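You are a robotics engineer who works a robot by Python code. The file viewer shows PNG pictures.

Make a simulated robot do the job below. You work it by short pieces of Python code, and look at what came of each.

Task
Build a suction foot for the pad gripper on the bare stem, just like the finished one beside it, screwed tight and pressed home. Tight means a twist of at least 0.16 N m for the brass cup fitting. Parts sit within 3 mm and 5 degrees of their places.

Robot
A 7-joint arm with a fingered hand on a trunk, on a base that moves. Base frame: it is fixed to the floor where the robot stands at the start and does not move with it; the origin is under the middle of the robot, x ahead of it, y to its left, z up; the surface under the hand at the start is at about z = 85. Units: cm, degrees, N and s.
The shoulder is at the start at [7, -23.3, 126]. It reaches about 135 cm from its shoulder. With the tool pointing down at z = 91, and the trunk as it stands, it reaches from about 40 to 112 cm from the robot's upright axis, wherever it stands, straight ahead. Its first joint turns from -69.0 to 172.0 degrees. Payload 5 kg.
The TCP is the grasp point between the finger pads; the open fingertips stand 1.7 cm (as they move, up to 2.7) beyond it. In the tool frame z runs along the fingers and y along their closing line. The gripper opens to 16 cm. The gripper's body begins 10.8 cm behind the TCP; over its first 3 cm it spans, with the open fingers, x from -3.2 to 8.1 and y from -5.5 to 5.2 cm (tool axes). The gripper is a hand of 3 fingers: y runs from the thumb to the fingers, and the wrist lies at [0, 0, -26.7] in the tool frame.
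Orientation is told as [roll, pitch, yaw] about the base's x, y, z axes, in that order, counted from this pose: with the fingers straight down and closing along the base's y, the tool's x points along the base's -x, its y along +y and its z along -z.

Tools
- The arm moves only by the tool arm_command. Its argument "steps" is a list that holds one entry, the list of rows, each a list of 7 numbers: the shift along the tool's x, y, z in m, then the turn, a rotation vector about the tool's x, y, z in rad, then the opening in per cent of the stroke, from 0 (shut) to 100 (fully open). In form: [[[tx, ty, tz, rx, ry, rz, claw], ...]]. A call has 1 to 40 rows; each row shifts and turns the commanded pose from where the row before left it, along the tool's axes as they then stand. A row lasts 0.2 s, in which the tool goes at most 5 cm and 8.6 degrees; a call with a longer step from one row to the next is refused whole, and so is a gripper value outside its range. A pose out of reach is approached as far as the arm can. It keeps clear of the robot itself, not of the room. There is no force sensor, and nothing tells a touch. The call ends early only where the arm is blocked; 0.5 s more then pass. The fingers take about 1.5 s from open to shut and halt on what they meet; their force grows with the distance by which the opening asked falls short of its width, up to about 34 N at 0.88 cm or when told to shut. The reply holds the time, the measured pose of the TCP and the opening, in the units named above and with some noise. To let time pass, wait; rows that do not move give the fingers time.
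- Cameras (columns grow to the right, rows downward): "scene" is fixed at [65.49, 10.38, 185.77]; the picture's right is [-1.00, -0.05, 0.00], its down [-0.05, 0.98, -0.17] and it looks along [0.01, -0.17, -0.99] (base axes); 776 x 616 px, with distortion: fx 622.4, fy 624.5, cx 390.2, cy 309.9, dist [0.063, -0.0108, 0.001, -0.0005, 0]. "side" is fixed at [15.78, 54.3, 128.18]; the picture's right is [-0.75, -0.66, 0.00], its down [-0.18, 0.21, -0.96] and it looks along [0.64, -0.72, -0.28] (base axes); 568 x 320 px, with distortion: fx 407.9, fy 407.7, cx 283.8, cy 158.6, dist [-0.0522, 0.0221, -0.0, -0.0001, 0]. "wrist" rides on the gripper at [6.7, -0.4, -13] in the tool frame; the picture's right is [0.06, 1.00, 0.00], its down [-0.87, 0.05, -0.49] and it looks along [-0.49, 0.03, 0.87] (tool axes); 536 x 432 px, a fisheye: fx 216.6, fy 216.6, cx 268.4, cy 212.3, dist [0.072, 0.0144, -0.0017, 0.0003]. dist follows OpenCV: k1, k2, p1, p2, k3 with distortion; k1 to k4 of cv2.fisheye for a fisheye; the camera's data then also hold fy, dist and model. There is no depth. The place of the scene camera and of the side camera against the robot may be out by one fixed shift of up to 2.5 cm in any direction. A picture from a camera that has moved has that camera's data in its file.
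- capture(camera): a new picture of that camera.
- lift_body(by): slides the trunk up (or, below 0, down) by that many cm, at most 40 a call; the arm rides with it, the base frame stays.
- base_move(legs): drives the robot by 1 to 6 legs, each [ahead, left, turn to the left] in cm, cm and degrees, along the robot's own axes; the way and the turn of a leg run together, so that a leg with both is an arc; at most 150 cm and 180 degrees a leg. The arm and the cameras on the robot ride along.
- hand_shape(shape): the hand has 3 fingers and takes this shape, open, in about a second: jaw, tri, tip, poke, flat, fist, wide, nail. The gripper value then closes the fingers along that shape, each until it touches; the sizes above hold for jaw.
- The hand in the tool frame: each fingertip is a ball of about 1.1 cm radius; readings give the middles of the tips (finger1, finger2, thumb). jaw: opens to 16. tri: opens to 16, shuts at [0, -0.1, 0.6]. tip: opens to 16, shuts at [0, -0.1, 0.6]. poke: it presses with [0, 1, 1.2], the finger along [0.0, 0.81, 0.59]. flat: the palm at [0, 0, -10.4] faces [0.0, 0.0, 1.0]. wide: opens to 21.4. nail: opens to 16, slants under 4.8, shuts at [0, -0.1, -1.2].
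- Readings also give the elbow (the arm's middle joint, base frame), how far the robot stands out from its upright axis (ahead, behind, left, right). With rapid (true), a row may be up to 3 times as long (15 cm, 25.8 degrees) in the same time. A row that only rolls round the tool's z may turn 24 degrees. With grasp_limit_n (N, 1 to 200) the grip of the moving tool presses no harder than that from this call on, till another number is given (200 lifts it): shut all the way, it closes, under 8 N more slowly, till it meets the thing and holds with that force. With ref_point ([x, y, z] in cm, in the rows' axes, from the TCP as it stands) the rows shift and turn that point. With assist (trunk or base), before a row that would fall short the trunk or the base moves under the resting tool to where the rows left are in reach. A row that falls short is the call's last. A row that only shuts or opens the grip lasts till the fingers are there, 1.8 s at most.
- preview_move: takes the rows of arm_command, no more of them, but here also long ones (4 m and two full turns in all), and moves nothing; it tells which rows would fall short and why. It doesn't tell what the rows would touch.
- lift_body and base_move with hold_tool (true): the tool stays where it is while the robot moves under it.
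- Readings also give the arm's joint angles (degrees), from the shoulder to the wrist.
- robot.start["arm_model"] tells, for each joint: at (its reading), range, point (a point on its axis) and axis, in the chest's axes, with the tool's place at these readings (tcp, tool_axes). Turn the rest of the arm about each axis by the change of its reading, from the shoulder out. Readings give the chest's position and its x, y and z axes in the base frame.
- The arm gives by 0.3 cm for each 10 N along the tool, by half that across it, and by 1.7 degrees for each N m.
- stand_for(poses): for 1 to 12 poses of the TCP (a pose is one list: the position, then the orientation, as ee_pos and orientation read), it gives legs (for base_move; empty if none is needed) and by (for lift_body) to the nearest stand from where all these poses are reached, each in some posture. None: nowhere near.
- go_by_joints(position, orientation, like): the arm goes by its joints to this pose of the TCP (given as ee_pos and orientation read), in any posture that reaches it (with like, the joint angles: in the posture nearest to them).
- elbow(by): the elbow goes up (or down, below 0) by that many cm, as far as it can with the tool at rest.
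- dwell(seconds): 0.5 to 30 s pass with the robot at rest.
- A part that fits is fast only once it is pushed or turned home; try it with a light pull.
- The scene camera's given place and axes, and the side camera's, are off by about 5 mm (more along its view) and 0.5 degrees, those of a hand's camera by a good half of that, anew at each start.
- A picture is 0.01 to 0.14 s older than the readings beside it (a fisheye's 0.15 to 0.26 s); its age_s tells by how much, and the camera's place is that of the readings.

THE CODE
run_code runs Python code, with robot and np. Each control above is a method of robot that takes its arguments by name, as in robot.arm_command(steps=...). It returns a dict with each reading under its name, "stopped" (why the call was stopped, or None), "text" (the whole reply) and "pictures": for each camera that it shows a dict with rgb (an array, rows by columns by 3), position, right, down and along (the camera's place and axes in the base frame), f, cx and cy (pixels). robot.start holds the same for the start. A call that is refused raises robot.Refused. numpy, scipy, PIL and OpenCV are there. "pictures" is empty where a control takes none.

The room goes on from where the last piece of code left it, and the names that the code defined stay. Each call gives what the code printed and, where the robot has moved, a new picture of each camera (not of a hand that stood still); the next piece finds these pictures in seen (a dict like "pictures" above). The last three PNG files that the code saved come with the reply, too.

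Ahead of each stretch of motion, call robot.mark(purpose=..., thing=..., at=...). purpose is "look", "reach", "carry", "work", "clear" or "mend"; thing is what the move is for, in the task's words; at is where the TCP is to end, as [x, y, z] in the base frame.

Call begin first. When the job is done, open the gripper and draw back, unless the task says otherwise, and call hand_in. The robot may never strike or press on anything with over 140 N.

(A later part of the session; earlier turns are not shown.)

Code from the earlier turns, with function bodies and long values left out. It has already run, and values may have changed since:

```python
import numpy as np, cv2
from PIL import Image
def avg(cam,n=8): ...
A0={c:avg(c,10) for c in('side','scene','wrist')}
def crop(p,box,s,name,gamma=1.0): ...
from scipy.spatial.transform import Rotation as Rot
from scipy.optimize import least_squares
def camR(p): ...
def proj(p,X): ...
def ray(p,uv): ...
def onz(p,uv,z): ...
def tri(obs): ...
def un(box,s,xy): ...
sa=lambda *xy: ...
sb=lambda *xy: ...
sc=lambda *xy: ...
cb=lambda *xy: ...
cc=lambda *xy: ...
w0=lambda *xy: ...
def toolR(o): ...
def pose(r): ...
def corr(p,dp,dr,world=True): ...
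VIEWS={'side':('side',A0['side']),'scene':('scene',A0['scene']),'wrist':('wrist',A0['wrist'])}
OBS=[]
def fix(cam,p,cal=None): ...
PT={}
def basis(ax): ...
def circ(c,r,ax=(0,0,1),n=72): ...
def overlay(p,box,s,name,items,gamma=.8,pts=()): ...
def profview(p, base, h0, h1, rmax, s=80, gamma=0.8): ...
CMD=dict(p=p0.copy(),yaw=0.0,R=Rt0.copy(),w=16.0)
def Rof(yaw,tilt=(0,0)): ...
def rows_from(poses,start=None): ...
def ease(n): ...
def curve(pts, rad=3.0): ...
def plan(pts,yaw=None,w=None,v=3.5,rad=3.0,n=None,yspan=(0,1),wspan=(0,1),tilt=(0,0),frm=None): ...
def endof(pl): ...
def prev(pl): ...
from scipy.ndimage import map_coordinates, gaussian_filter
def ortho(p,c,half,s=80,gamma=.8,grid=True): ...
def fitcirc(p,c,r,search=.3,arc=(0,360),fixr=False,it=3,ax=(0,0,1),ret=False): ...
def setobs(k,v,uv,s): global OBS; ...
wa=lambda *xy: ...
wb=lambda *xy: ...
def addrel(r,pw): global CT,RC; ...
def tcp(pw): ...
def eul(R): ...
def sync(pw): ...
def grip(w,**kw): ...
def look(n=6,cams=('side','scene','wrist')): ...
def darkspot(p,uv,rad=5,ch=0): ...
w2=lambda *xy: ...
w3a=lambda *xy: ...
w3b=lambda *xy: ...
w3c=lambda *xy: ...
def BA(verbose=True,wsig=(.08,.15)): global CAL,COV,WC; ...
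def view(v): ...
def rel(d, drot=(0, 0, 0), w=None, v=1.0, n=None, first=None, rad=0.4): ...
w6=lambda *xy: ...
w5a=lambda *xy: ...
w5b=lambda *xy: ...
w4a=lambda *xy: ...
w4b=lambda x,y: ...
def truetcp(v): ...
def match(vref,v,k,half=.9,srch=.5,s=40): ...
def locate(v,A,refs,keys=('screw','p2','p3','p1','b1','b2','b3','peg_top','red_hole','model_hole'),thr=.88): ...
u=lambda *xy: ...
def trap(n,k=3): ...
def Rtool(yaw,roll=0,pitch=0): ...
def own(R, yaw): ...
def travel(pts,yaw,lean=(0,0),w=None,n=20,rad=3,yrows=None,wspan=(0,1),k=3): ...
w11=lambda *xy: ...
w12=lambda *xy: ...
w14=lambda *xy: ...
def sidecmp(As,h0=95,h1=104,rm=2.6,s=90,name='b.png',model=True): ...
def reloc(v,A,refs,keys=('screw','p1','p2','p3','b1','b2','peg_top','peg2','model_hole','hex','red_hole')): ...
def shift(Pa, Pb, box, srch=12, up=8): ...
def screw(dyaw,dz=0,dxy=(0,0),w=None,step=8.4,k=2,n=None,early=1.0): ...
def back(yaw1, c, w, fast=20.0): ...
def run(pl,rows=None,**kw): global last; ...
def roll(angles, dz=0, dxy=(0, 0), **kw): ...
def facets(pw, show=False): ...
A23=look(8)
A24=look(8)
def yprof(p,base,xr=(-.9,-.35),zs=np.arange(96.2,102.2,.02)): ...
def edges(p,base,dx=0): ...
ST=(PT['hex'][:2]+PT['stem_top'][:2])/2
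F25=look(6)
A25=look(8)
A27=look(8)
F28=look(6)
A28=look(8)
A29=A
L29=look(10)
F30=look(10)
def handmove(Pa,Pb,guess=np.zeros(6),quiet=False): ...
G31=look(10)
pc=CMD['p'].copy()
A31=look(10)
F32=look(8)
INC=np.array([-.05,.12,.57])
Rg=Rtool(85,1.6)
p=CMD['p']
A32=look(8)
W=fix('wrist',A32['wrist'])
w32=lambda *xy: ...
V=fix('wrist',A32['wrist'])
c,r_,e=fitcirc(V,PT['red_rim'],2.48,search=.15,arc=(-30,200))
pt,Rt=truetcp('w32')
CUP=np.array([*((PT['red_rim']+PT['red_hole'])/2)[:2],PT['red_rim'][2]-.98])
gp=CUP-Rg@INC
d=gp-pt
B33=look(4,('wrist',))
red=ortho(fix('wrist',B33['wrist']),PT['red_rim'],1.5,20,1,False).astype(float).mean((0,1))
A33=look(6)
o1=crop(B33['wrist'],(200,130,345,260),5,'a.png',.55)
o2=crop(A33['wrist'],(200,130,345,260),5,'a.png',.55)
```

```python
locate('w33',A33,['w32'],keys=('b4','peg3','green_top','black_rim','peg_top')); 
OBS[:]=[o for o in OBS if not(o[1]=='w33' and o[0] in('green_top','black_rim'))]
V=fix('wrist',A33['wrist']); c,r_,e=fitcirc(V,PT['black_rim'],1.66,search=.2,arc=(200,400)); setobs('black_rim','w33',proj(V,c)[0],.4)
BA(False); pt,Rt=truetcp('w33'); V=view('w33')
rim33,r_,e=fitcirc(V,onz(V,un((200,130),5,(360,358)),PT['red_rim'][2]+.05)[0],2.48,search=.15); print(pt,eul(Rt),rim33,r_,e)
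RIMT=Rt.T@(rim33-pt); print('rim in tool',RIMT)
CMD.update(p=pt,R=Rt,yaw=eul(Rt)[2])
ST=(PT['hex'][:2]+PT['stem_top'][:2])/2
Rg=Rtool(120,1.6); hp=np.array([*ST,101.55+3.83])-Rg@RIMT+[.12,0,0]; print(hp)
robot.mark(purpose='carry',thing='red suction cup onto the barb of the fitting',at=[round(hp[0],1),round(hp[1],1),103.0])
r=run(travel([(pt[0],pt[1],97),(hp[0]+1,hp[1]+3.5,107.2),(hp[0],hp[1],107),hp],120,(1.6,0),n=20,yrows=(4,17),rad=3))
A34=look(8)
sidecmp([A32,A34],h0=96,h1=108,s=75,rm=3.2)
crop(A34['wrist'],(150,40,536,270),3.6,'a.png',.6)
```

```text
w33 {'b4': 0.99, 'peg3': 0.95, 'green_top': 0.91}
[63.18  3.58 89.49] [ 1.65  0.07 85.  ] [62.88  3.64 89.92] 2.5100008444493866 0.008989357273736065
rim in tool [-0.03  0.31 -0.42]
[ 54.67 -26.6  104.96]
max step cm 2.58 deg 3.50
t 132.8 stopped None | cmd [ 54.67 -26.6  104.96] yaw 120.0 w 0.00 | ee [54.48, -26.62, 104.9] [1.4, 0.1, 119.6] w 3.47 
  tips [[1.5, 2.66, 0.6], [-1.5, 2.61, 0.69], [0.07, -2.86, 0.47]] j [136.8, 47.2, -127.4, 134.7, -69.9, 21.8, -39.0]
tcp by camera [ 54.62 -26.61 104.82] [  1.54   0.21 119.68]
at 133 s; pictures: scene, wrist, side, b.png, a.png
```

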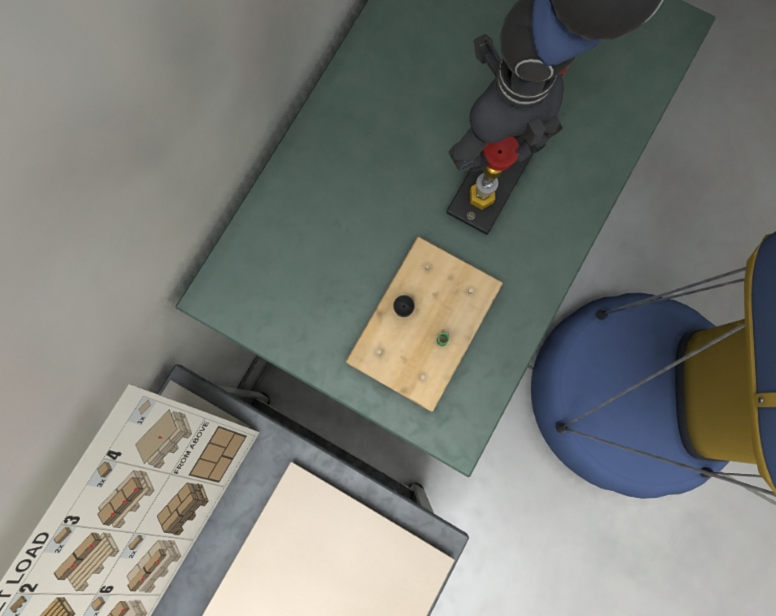

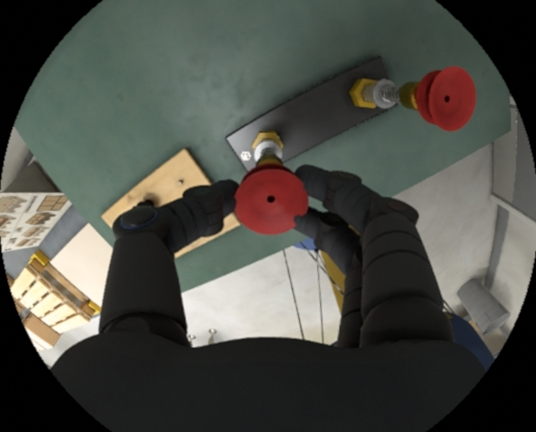

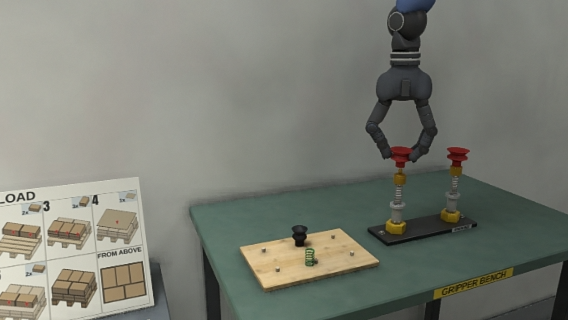

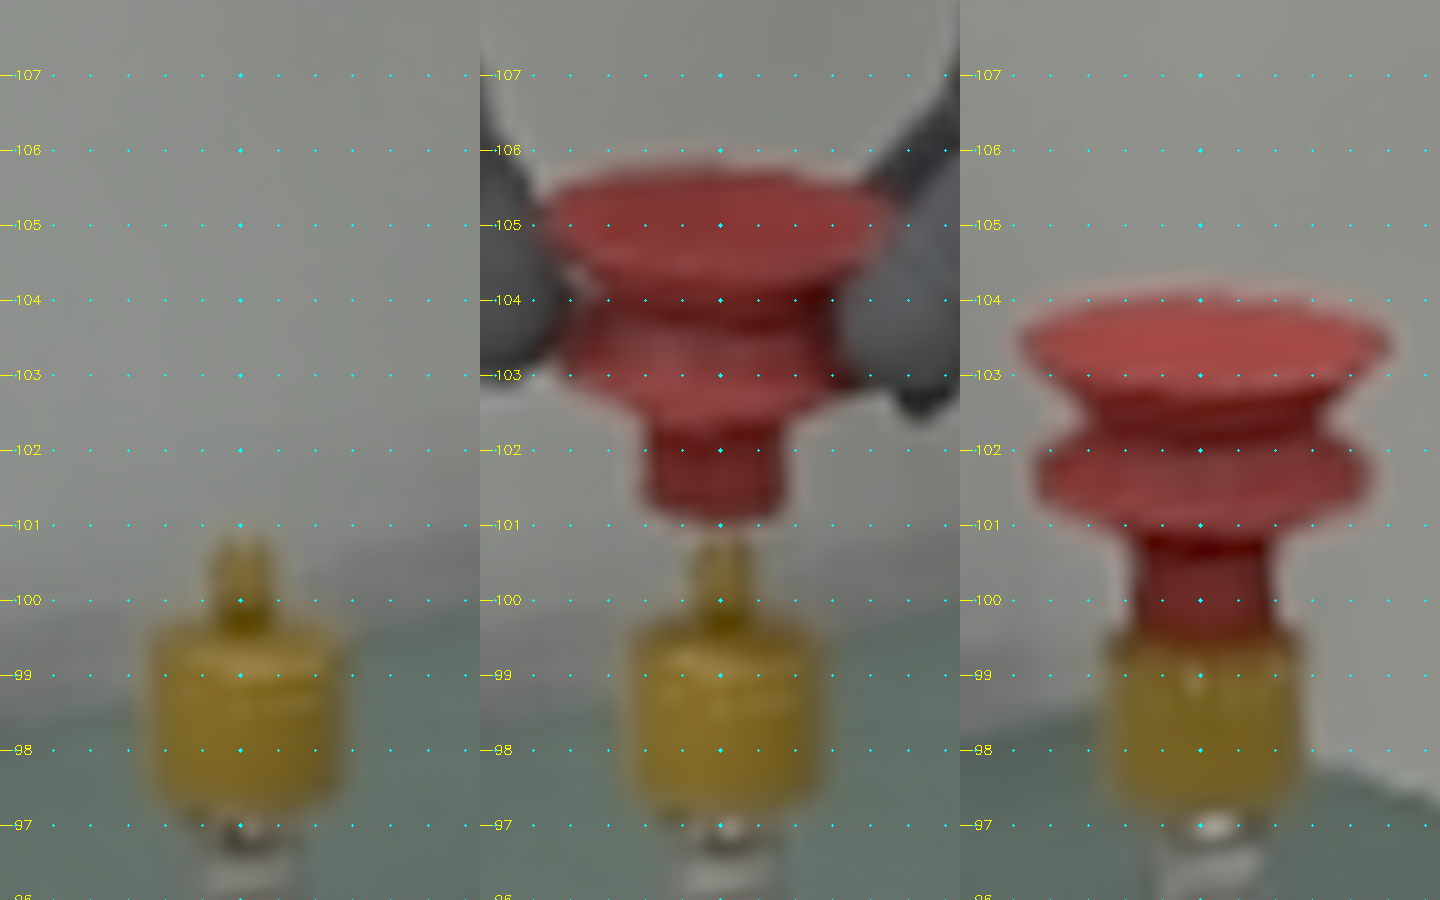

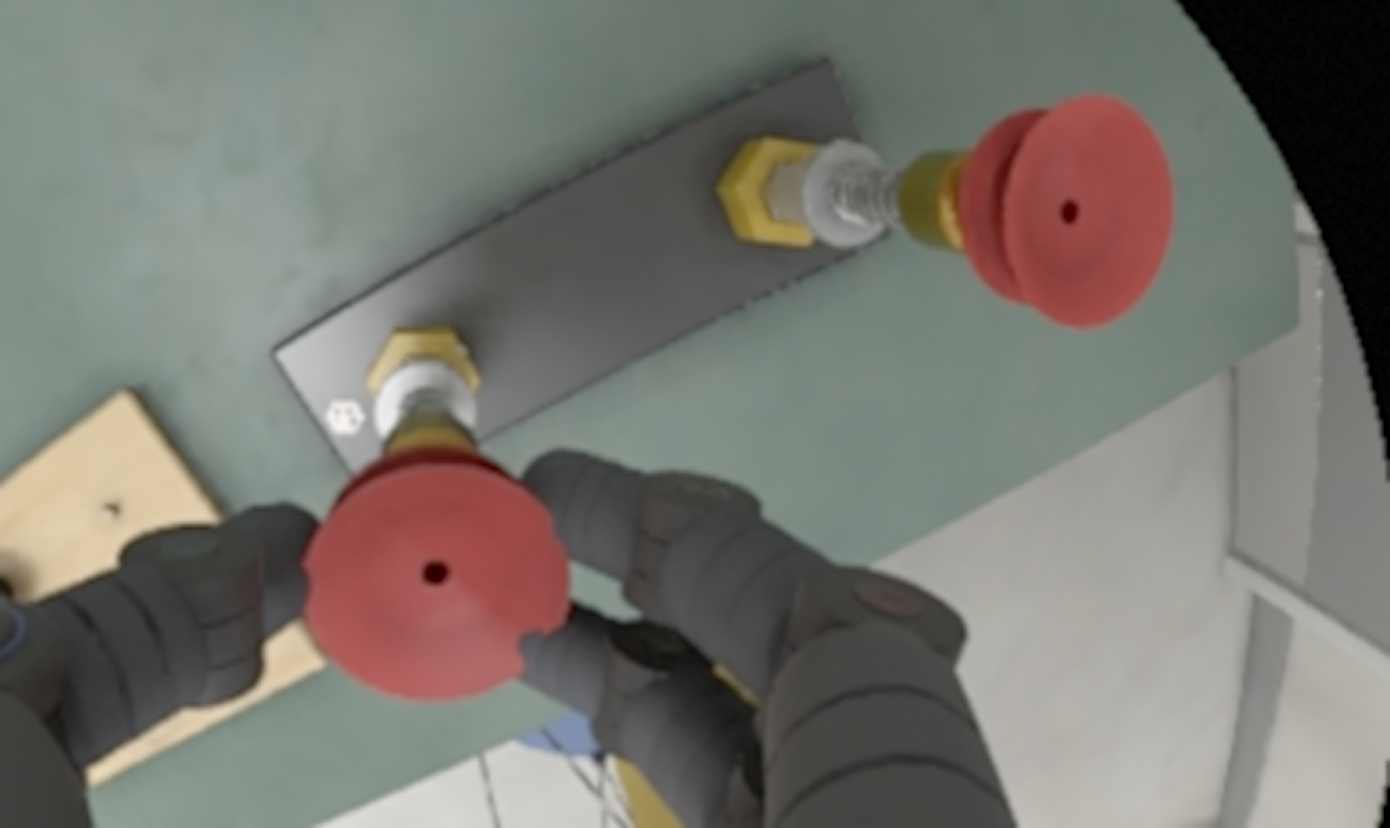

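```python
w34=lambda *xy: un((150,40),3.6,xy)
locate('w34',A34,['w17','w25','w12'],keys=('screw','p1','b1','model_hole','peg2'))
setobs('hex','w34',w34(424,381),.5); setobs('p1','w34',w34(272,353),.6); setobs('model_hole','w34',darkspot(A34['wrist'],w34(1069,211),5),.2)
V=fix('wrist',A34['wrist']); c,r_,e=fitcirc(V,PT['model_rim'],2.48,search=.3,arc=(150,330)); print(c,r_,e); setobs('model_rim','w34',proj(V,c)[0],.4)
BA(False); pt,Rt=truetcp('w34'); print(pt,eul(Rt),WC['w34']); ST=(PT['hex'][:2]+PT['stem_top'][:2])/2; print('stem',ST)
CUPP=[(0,2.48),(-.95,1.6),(-1.75,2.25),(-2.65,.98),(-3.83,.98)]
def redness(p): s=p['f32']; return (s[...,0]-s[...,1])/(s.sum(2)+30)
def cupmask(p,x,box,up=4):
    ax=np.array([np.tan(np.radians(x[3])),np.tan(np.radians(x[4])),1]); ax/=np.linalg.norm(ax); m=np.zeros(((box[3]-box[1])*up,(box[2]-box[0])*up),np.uint8)
    C_=[(proj(p,circ(x[:3]+h*ax,r,ax,48))-box[:2]+.5)*up-.5 for h,r in CUPP]
    for a,b in zip(C_[:-1],C_[1:]): cv2.fillConvexPoly(m,cv2.convexHull((np.vstack([a,b])*16).astype(np.int32)),255,cv2.LINE_AA,4)
    return m
V=view('w34'); S=fix('side',A34['side']); C=fix('scene',A34['scene'])
hw=darkspot(A34['wrist'],w34(435,571),5); hs=darkspot(A34['scene'],(500,152),3); hole,e=tri([(V,hw),(C,hs)]); print('hole',hole,e)
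hz=pt[2]-(Rt@RIMT)[2]*-1 if False else (pt+Rt@RIMT)[2]
rimw,r_,e=fitcirc(V,pt+Rt@RIMT,2.48,search=.15,arc=[(80,130),(-100,-20),(200,215)]); print('rim by wrist',rimw,r_,e,'hole by wrist',onz(V,hw,hz-.78),'by scene',onz(C,hs,hz-.78))
def show(x,name):
    ax=np.array([np.tan(np.radians(x[3])),np.tan(np.radians(x[4])),1]); ax/=np.linalg.norm(ax); it=[(x[:3],CUPP,ax)]; h=[x[:3]-.78*ax]
    o1=overlay(V,(220,145,325,245),6,name,it,.6,h); o2=overlay(C,(475,128,525,178),12,name,it,.7,h); o3=overlay(S,(383,140,418,180),15,name,it+[((*ST,0),[(97.6,1.3),(99.6,1.3),(99.6,.43),(100.78,.43)])],.7)
    Image.fromarray(np.hstack([o1,o2,o3])).save(name)
show(np.array([*rimw,0,0]),'a.png')
```

```text
w34 {'screw': 0.96, 'b1': 0.99, 'model_hole': 0.99}
[ 47.2  -41.18 103.53] 2.465397157282446 0.004844970063666132
[ 54.51 -26.48 104.86] [  1.57   0.07 119.62] [-0.09  0.11  0.02  0.15  0.   -0.06]
stem [ 54.28 -26.74]
hole [ 54.28 -26.62 104.55] [array([-0.3, -0.1]), array([ 0.1, -0. ])]
rim by wrist [ 54.2  -26.62 105.28] 2.472371000297594 0.007460387333170004 hole by wrist [[ 54.24 -26.6  104.5 ]] by scene [[ 54.29 -26.63 104.5 ]]
at 133 s; pictures: a.png
```

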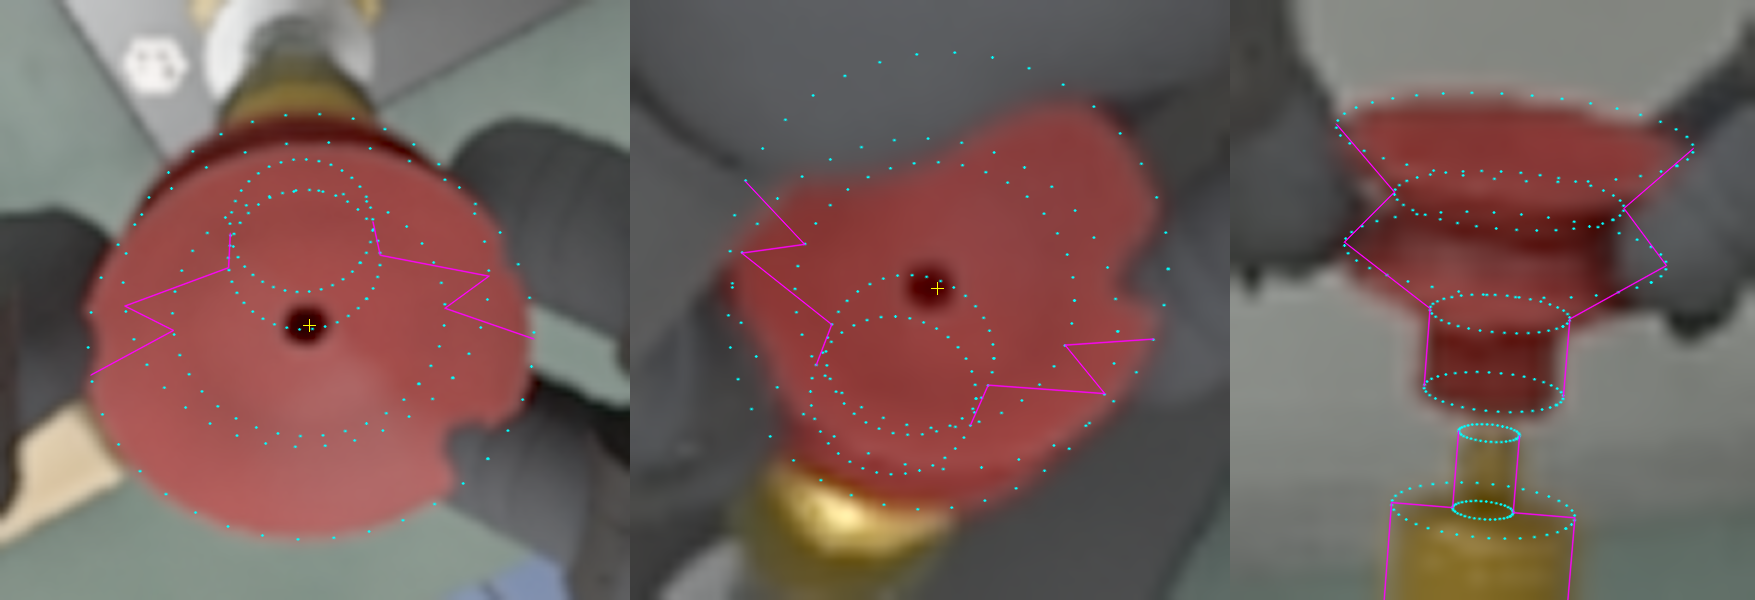

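```python
r=run(rel((.05,-.15,-1.15),(0,1.7,0),first=(.05,-.15,-.3),v=.28,rad=.15)+[],grasp_limit_n=16)
A35=look(8)
sidecmp([A34,A35],h0=96,h1=108,s=75,rm=3.2)
print('cup in side view',shift(A34['side'],A35['side'],(394,149,406,166),9),'cup in hand',darkspot(A35['wrist'],hw,5)-hw)
hs2=darkspot(A35['scene'],hs+[-1.5,3],3); print('hole by scene',onz(fix('scene',A35['scene']),hs2,103.3),ST)
```

```text
t 134.3 stopped None | cmd [ 54.72 -26.75 103.81] yaw 120.0 w 0.00 | ee [54.65, -26.72, 103.76] [3.0, -0.8, 119.8] w 3.38 
  tips [[1.5, 2.66, 0.6], [-1.5, 2.61, 0.69], [-0.04, -2.77, 0.41]] j [135.8, 46.8, -128.4, 133.6, -69.3, 22.2, -40.0]
tcp by camera [ 54.6  -26.72 103.72] [  2.91  -0.8  119.83]
cup in side view (array([-0.12,  4.62]), 0.934) cup in hand [0.34 0.06]
hole by scene [[ 54.35 -26.84 103.3 ]] [ 54.28 -26.74]
at 134 s; pictures: scene, wrist, side, b.png
```

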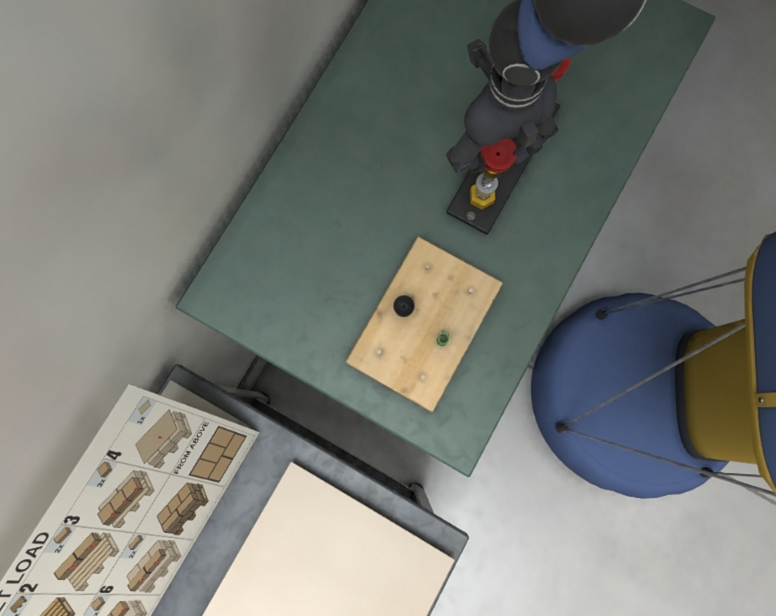

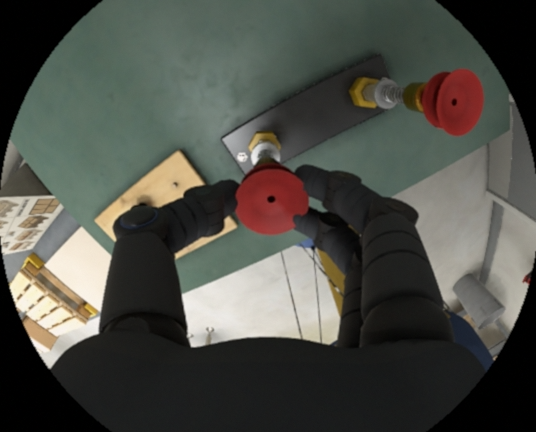

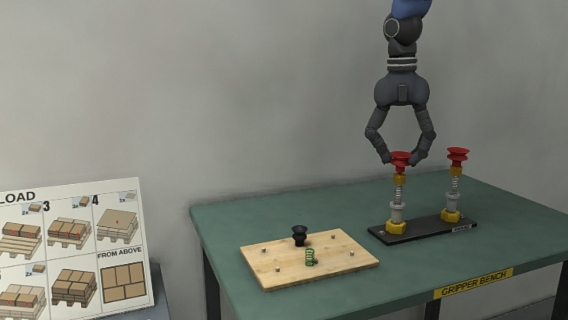

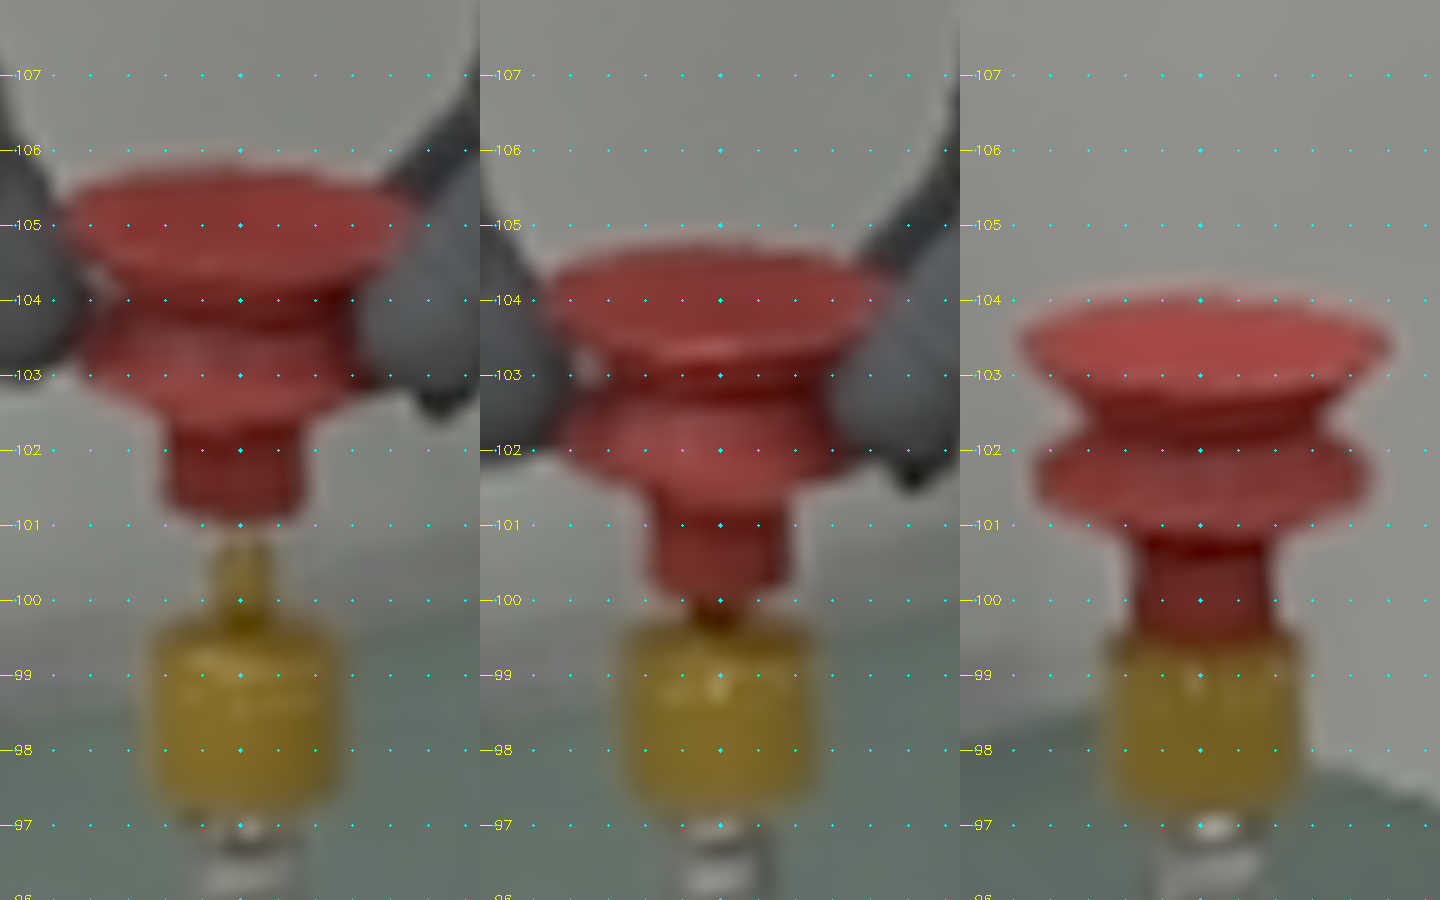

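```python
robot.mark(purpose='work',thing='press the red suction cup home on the barb',at=[54.6,-26.7,103.0])
pl=rel((-.06,.04,-1.3),first=(-.06,.04,-.3),v=.26,rad=.1); pl+= [pl[-1]]*2
r=run(pl,grasp_limit_n=25)
A36=look(8)
sidecmp([A35,A36],h0=96,h1=108,s=75,rm=3.2)
print('cup in side view',shift(A34['side'],A36['side'],(394,149,406,166),12),'cup in hand',darkspot(A36['wrist'],hw,5)-hw)
hs2=darkspot(A36['scene'],hs+[-2,4],3); print('hole by scene',onz(fix('scene',A36['scene']),hs2,102.7),ST)
```

```text
t 136.4 stopped None | cmd [ 54.66 -26.71 102.51] yaw 120.0 w 0.00 | ee [54.63, -26.68, 103.25] [3.1, -0.7, 119.7] w 3.39 
  tips [[1.5, 2.66, 0.6], [-1.47, 2.45, 0.65], [-0.08, -2.7, 0.47]] j [134.9, 46.7, -128.5, 133.5, -69.2, 21.7, -40.0]
tcp by camera [ 54.61 -26.66 103.11] [  3.18  -0.84 119.81]
cup in side view (array([-0.12,  7.12]), 0.934) cup in hand [0.83 0.7 ]
hole by scene [[ 54.26 -26.78 102.7 ]] [ 54.28 -26.74]
at 136 s; pictures: scene, wrist, side, b.png
```

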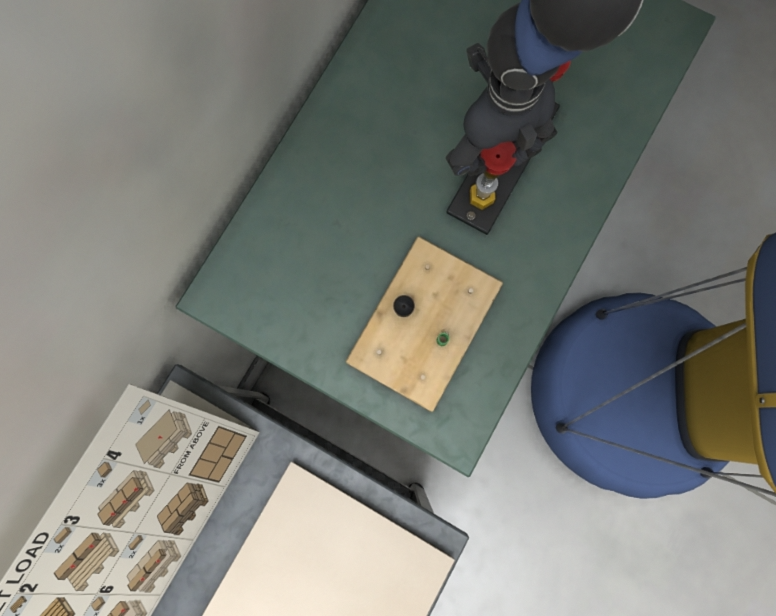

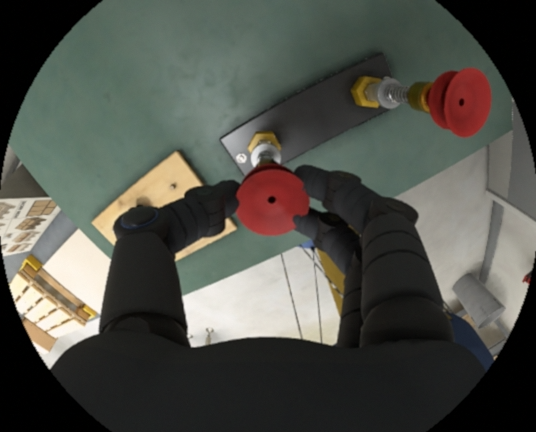

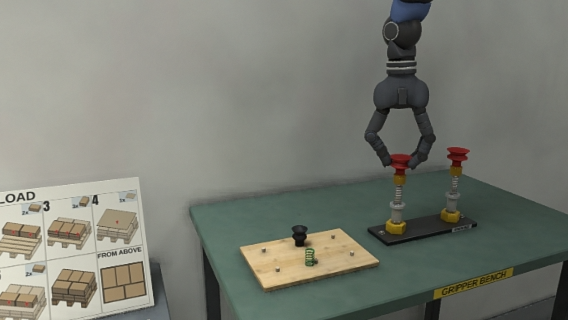

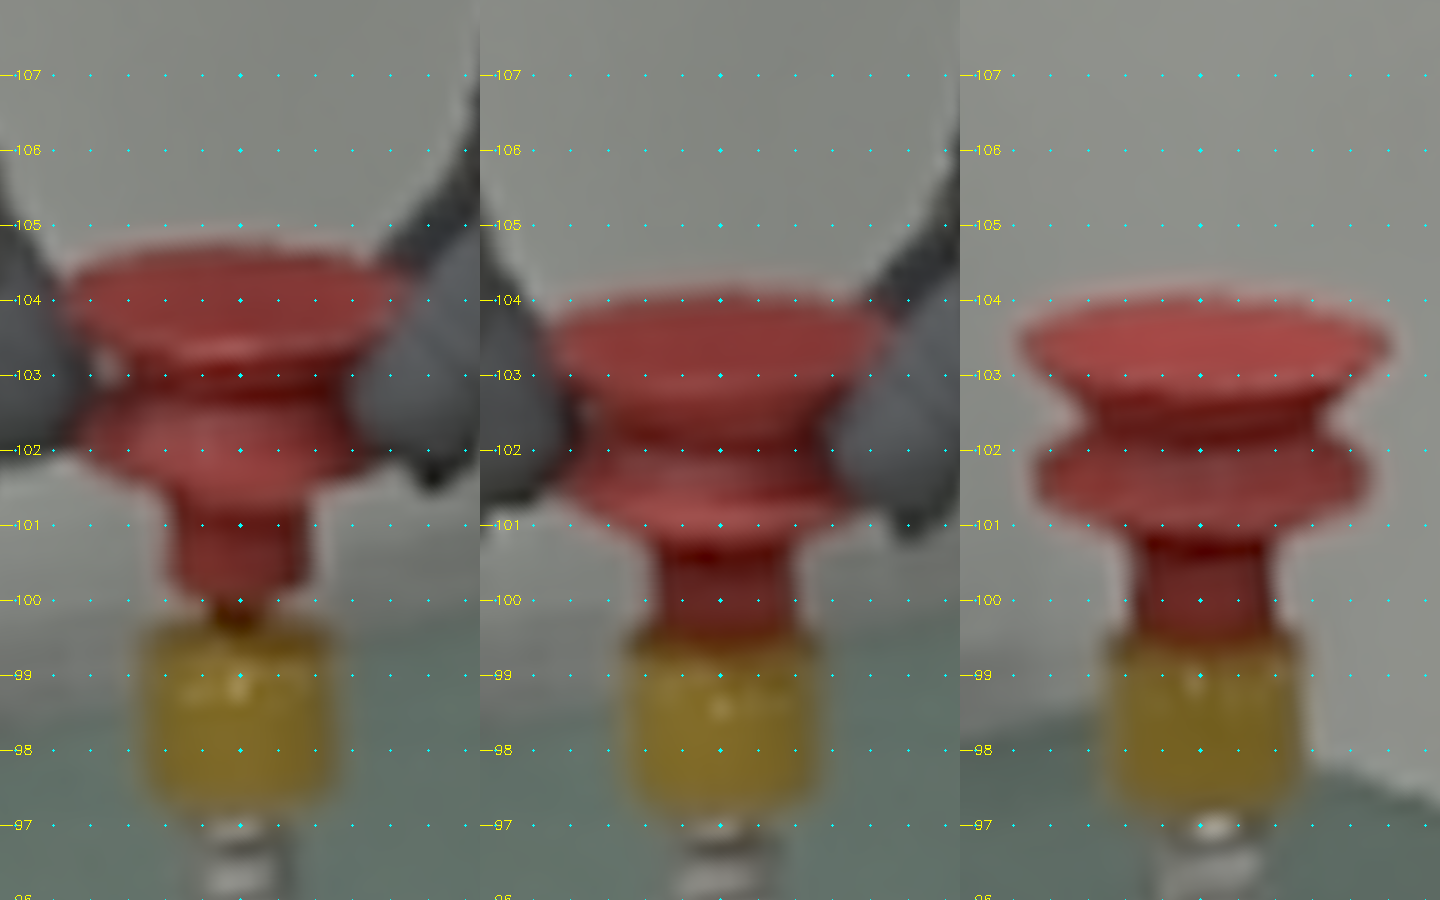

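```python
def gap(A):
    S=fix('side',A['side']); zs=np.arange(96.2,105.5,.02); base=np.array([*ST,0]); w=np.cross(base-S['position'],[0,0,1.]); w/=np.linalg.norm(w); return prof(S,base,zs,w)
def prof(S,base,zs,w):
    XX,ZZ=np.meshgrid(np.linspace(-.6,.6,9),zs); uv=proj(S,np.c_[base[0]+XX.ravel()*w[0],base[1]+XX.ravel()*w[1],ZZ.ravel()]); s=S['f32']
    g=lambda a:map_coordinates(a,[uv[:,1],uv[:,0]],order=3).reshape(XX.shape).mean(1)
    red=g(s[...,0]-s[...,1]); ye=g(s[...,1]-s[...,2]); k=(zs>97.9)&(zs<98.8)
    top=zs[len(zs)-1-np.argmax(red[::-1]>.5*np.median(red[(zs>103.2)&(zs<103.8)]))]; hi=np.median(ye[k]); bot=zs[np.argmax(ye>(hi+np.median(ye[:15]))/2)]; mid=zs[(zs>98.8)][np.argmax(ye[zs>98.8]<hi/2)]
    return 'cup top %.2f, neck/brass %.2f, brass bottom %.2f, length %.2f'%(top,mid,bot,top-bot)
print('24 N',gap(A36))
pl=rel((0,0,-.45),n=3); pl+=[pl[-1]]*2
r=run(pl,grasp_limit_n=32)
A37=look(8); print('38 N',gap(A37))
pl=rel((0,0,1.15+.3),n=5); pl+=[pl[-1]]*2
r=run(pl,grasp_limit_n=15)
A38=look(8); print('pull',gap(A38))
S=fix('side',A38['side']); b=np.array([*PT['model_rim'][:2],0]); w=np.cross(b-S['position'],[0,0,1.]); print('model',prof(S,b,np.arange(96.2,105.5,.02),w/np.linalg.norm(w)))
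sidecmp([A37,A38],h0=86,h1=106,s=52,rm=3.2)
```

```text
24 N cup top 104.10, neck/brass 99.32, brass bottom 97.20, length 6.90
t 137.9 stopped None | cmd [ 54.66 -26.71 102.06] yaw 120.0 w 0.00 | ee [54.61, -26.67, 103.21] [3.1, -0.8, 119.7] w 3.49 
  tips [[1.5, 2.66, 0.6], [-1.6, 2.6, 0.56], [-0.01, -2.76, 0.31]] j [134.8, 46.7, -128.4, 133.5, -69.3, 21.5, -40.0]
tcp by camera [ 54.58 -26.65 103.07] [  3.15  -0.75 119.81]
38 N cup top 104.10, neck/brass 99.28, brass bottom 97.18, length 6.92
t 139.8 stopped None | cmd [ 54.66 -26.71 103.51] yaw 120.0 w 0.00 | ee [54.45, -26.69, 103.48] [2.8, -0.7, 119.7] w 3.17 
  tips [[1.39, 2.57, 0.69], [-1.54, 2.51, 0.64], [0.0, -2.76, 0.49]] j [135.5, 46.8, -128.5, 134.0, -69.1, 21.7, -39.6]
tcp by camera [ 54.47 -26.6  103.42] [  2.89  -0.87 119.78]
pull cup top 104.28, neck/brass 99.58, brass bottom 97.38, length 6.90
model cup top 104.04, neck/brass 99.34, brass bottom 97.18, length 6.86
at 140 s; pictures: scene, wrist, side, b.png
```

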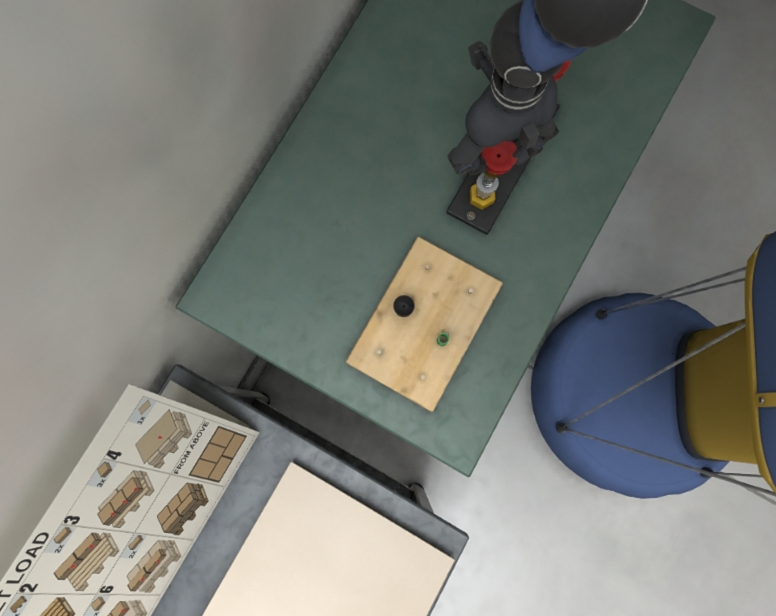

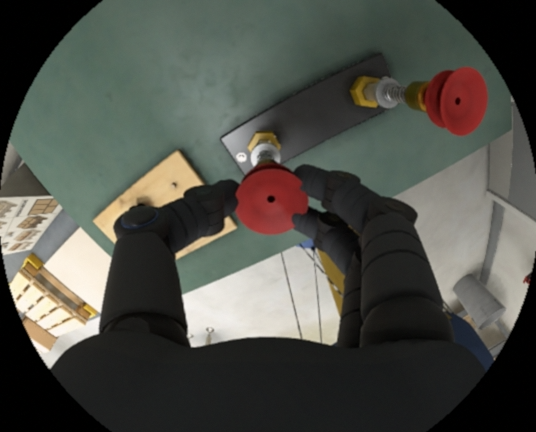

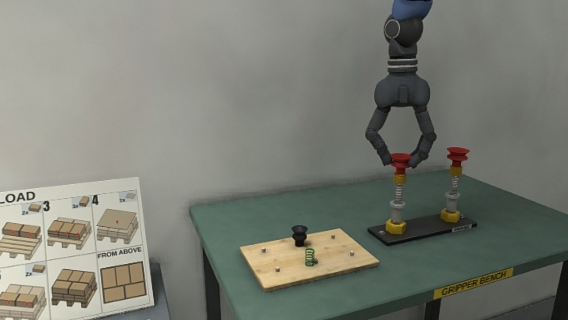

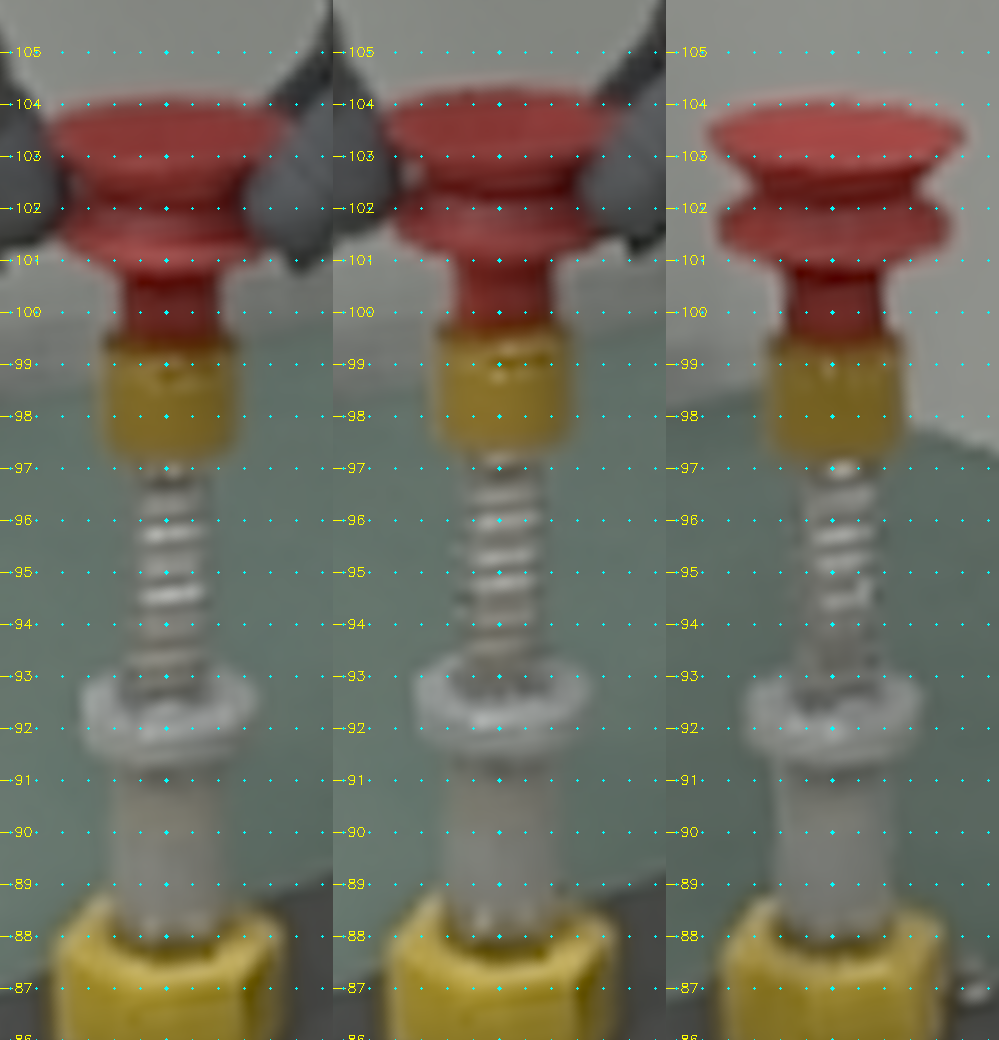

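```python
r=run(rel((0,0,-.3),n=2))
robot.mark(purpose='clear',thing='finished suction foot',at=[54.7,-26.7,116])
r=grip(7.0)
p=CMD['p']
r=run(travel([(p[0],p[1],116.5)],CMD['yaw'],(0,0),w=12,n=9,wspan=(.35,1),k=2))
r=robot.dwell(seconds=1.0); last=r
A39=look(10); print('ours ',gap(A39))
S=fix('side',A39['side']); print('model',prof(S,b,np.arange(96.2,105.5,.02),w/np.linalg.norm(w)))
Image.fromarray(np.hstack([profview(S,(*ST,0),85,106,3.4,52,.7),profview(S,PT['model_rim'],85,106,3.4,52,.7)])).save('a.png')
crop(A39['wrist'],(150,70,440,230),4.5,'b.png',.6)
V=fix('wrist',A39['wrist']); C=fix('scene',A39['scene'])
for nm,xy in(('ours',ST),('model',PT['model_rim'][:2])):
    h=[darkspot(Q,proj(Q,[*xy,102.72])[0],3) for Q in(V,C)]; print(nm,'cup hole off the axis: wrist',onz(V,h[0],102.72)[0][:2]-xy,'scene',onz(C,h[1],102.72)[0][:2]-xy)
for nm,box in(('black cup',(390,292,418,320)),('green spring',(433,328,453,349)),('board corner',(410,232,430,250))): print(nm,shift(A0['scene'],A39['scene'],box,4))
```

```text
t 140.4 stopped None | cmd [ 54.66 -26.71 103.21] yaw 120.0 w 0.00 | ee [54.54, -26.72, 103.24] [2.8, -0.7, 119.7] w 3.28 
  tips [[1.52, 2.55, 0.67], [-1.54, 2.51, 0.64], [0.01, -2.84, 0.4]] j [135.3, 46.8, -128.6, 133.9, -69.0, 21.5, -39.7]
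t 141.8 stopped None | cmd [ 54.66 -26.71 103.21] yaw 120.0 w 7.00 | ee [54.53, -26.72, 103.24] [2.8, -0.7, 119.7] w 6.92 
  tips [[1.45, 4.51, 0.73], [-1.59, 4.51, 0.54], [0.04, -4.69, 0.48]] j [135.3, 46.8, -128.6, 133.9, -69.0, 21.5, -39.7]
max step cm 1.90 deg 0.46
t 144.1 stopped None | cmd [ 54.66 -26.71 116.5 ] yaw 120.0 w 12.00 | ee [54.44, -26.72, 116.42] [-0.1, 0.0, 119.8] w 11.78 
  tips [[1.5, 7.01, 0.73], [-1.46, 6.99, 0.7], [0.0, -7.16, 0.42]] j [147.0, 47.7, -124.1, 131.6, -74.9, 33.8, -42.7]
tcp by camera [ 54.5  -26.79 116.38] [  0.02   0.14 119.67]
ours  cup top 104.14, neck/brass 99.38, brass bottom 97.20, length 6.94
model cup top 104.04, neck/brass 99.36, brass bottom 97.20, length 6.84
ours cup hole off the axis: wrist [ 0.06 -0.14] scene [-0.03 -0.06]
model cup hole off the axis: wrist [ 0.04 -0.16] scene [-1.07  0.46]
black cup (array([0., 0.]), 1.0)
green spring (array([ 0.  , -0.12]), 0.996)
board corner (array([0., 0.]), 0.984)
at 145 s; pictures: scene, wrist, side, a.png, b.png
```

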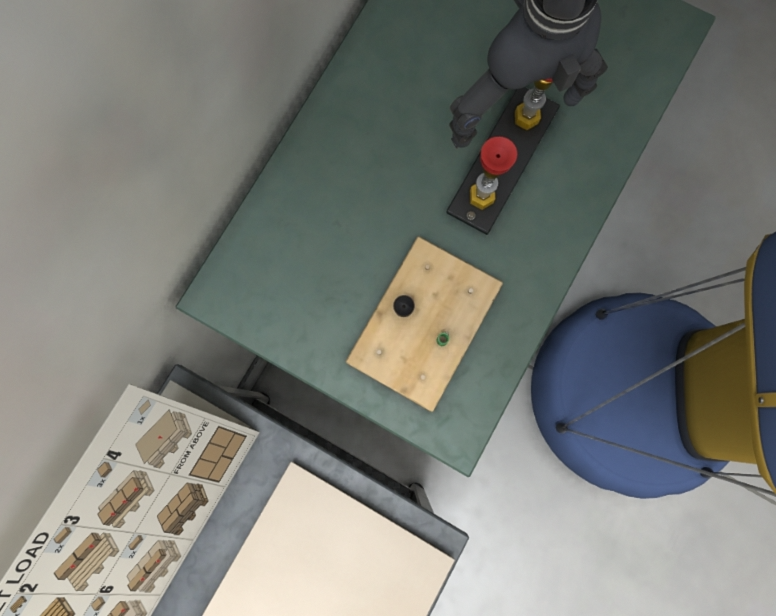

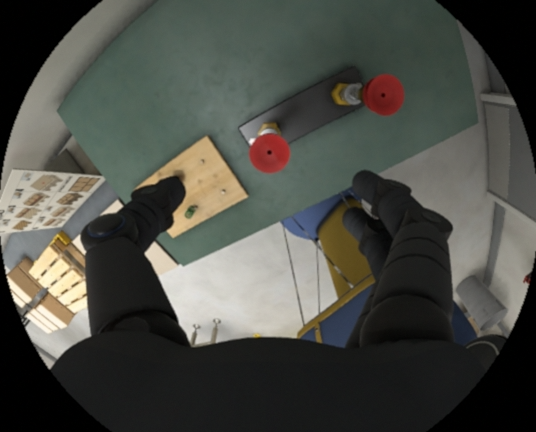

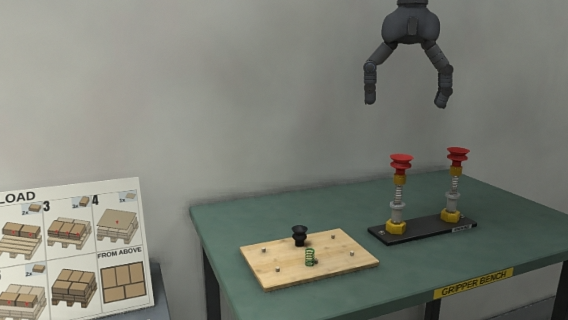

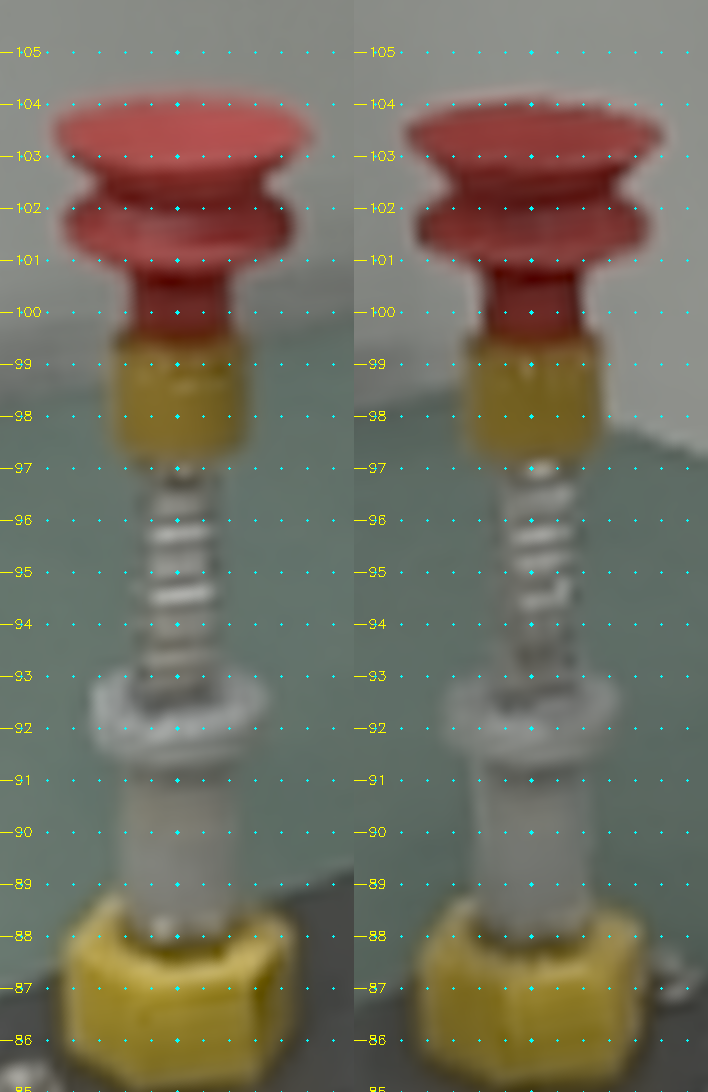

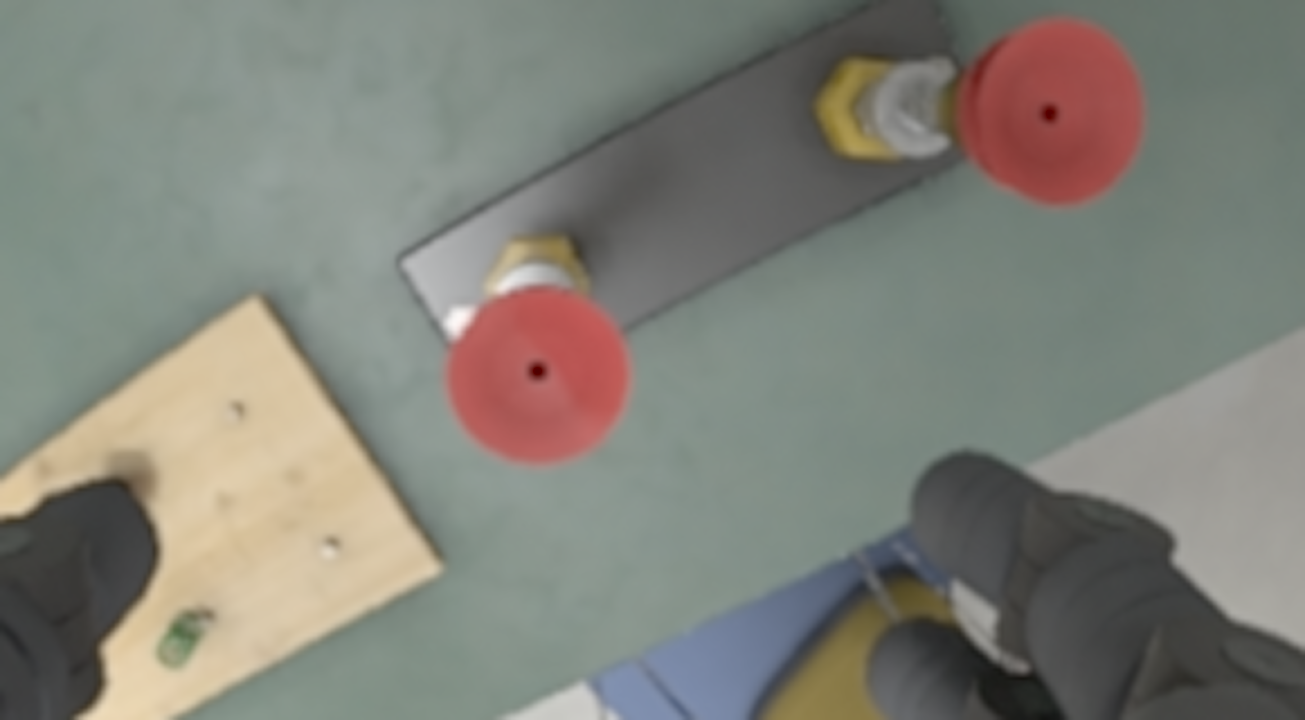

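Request:
hand_in()

```text
Handed in.
```

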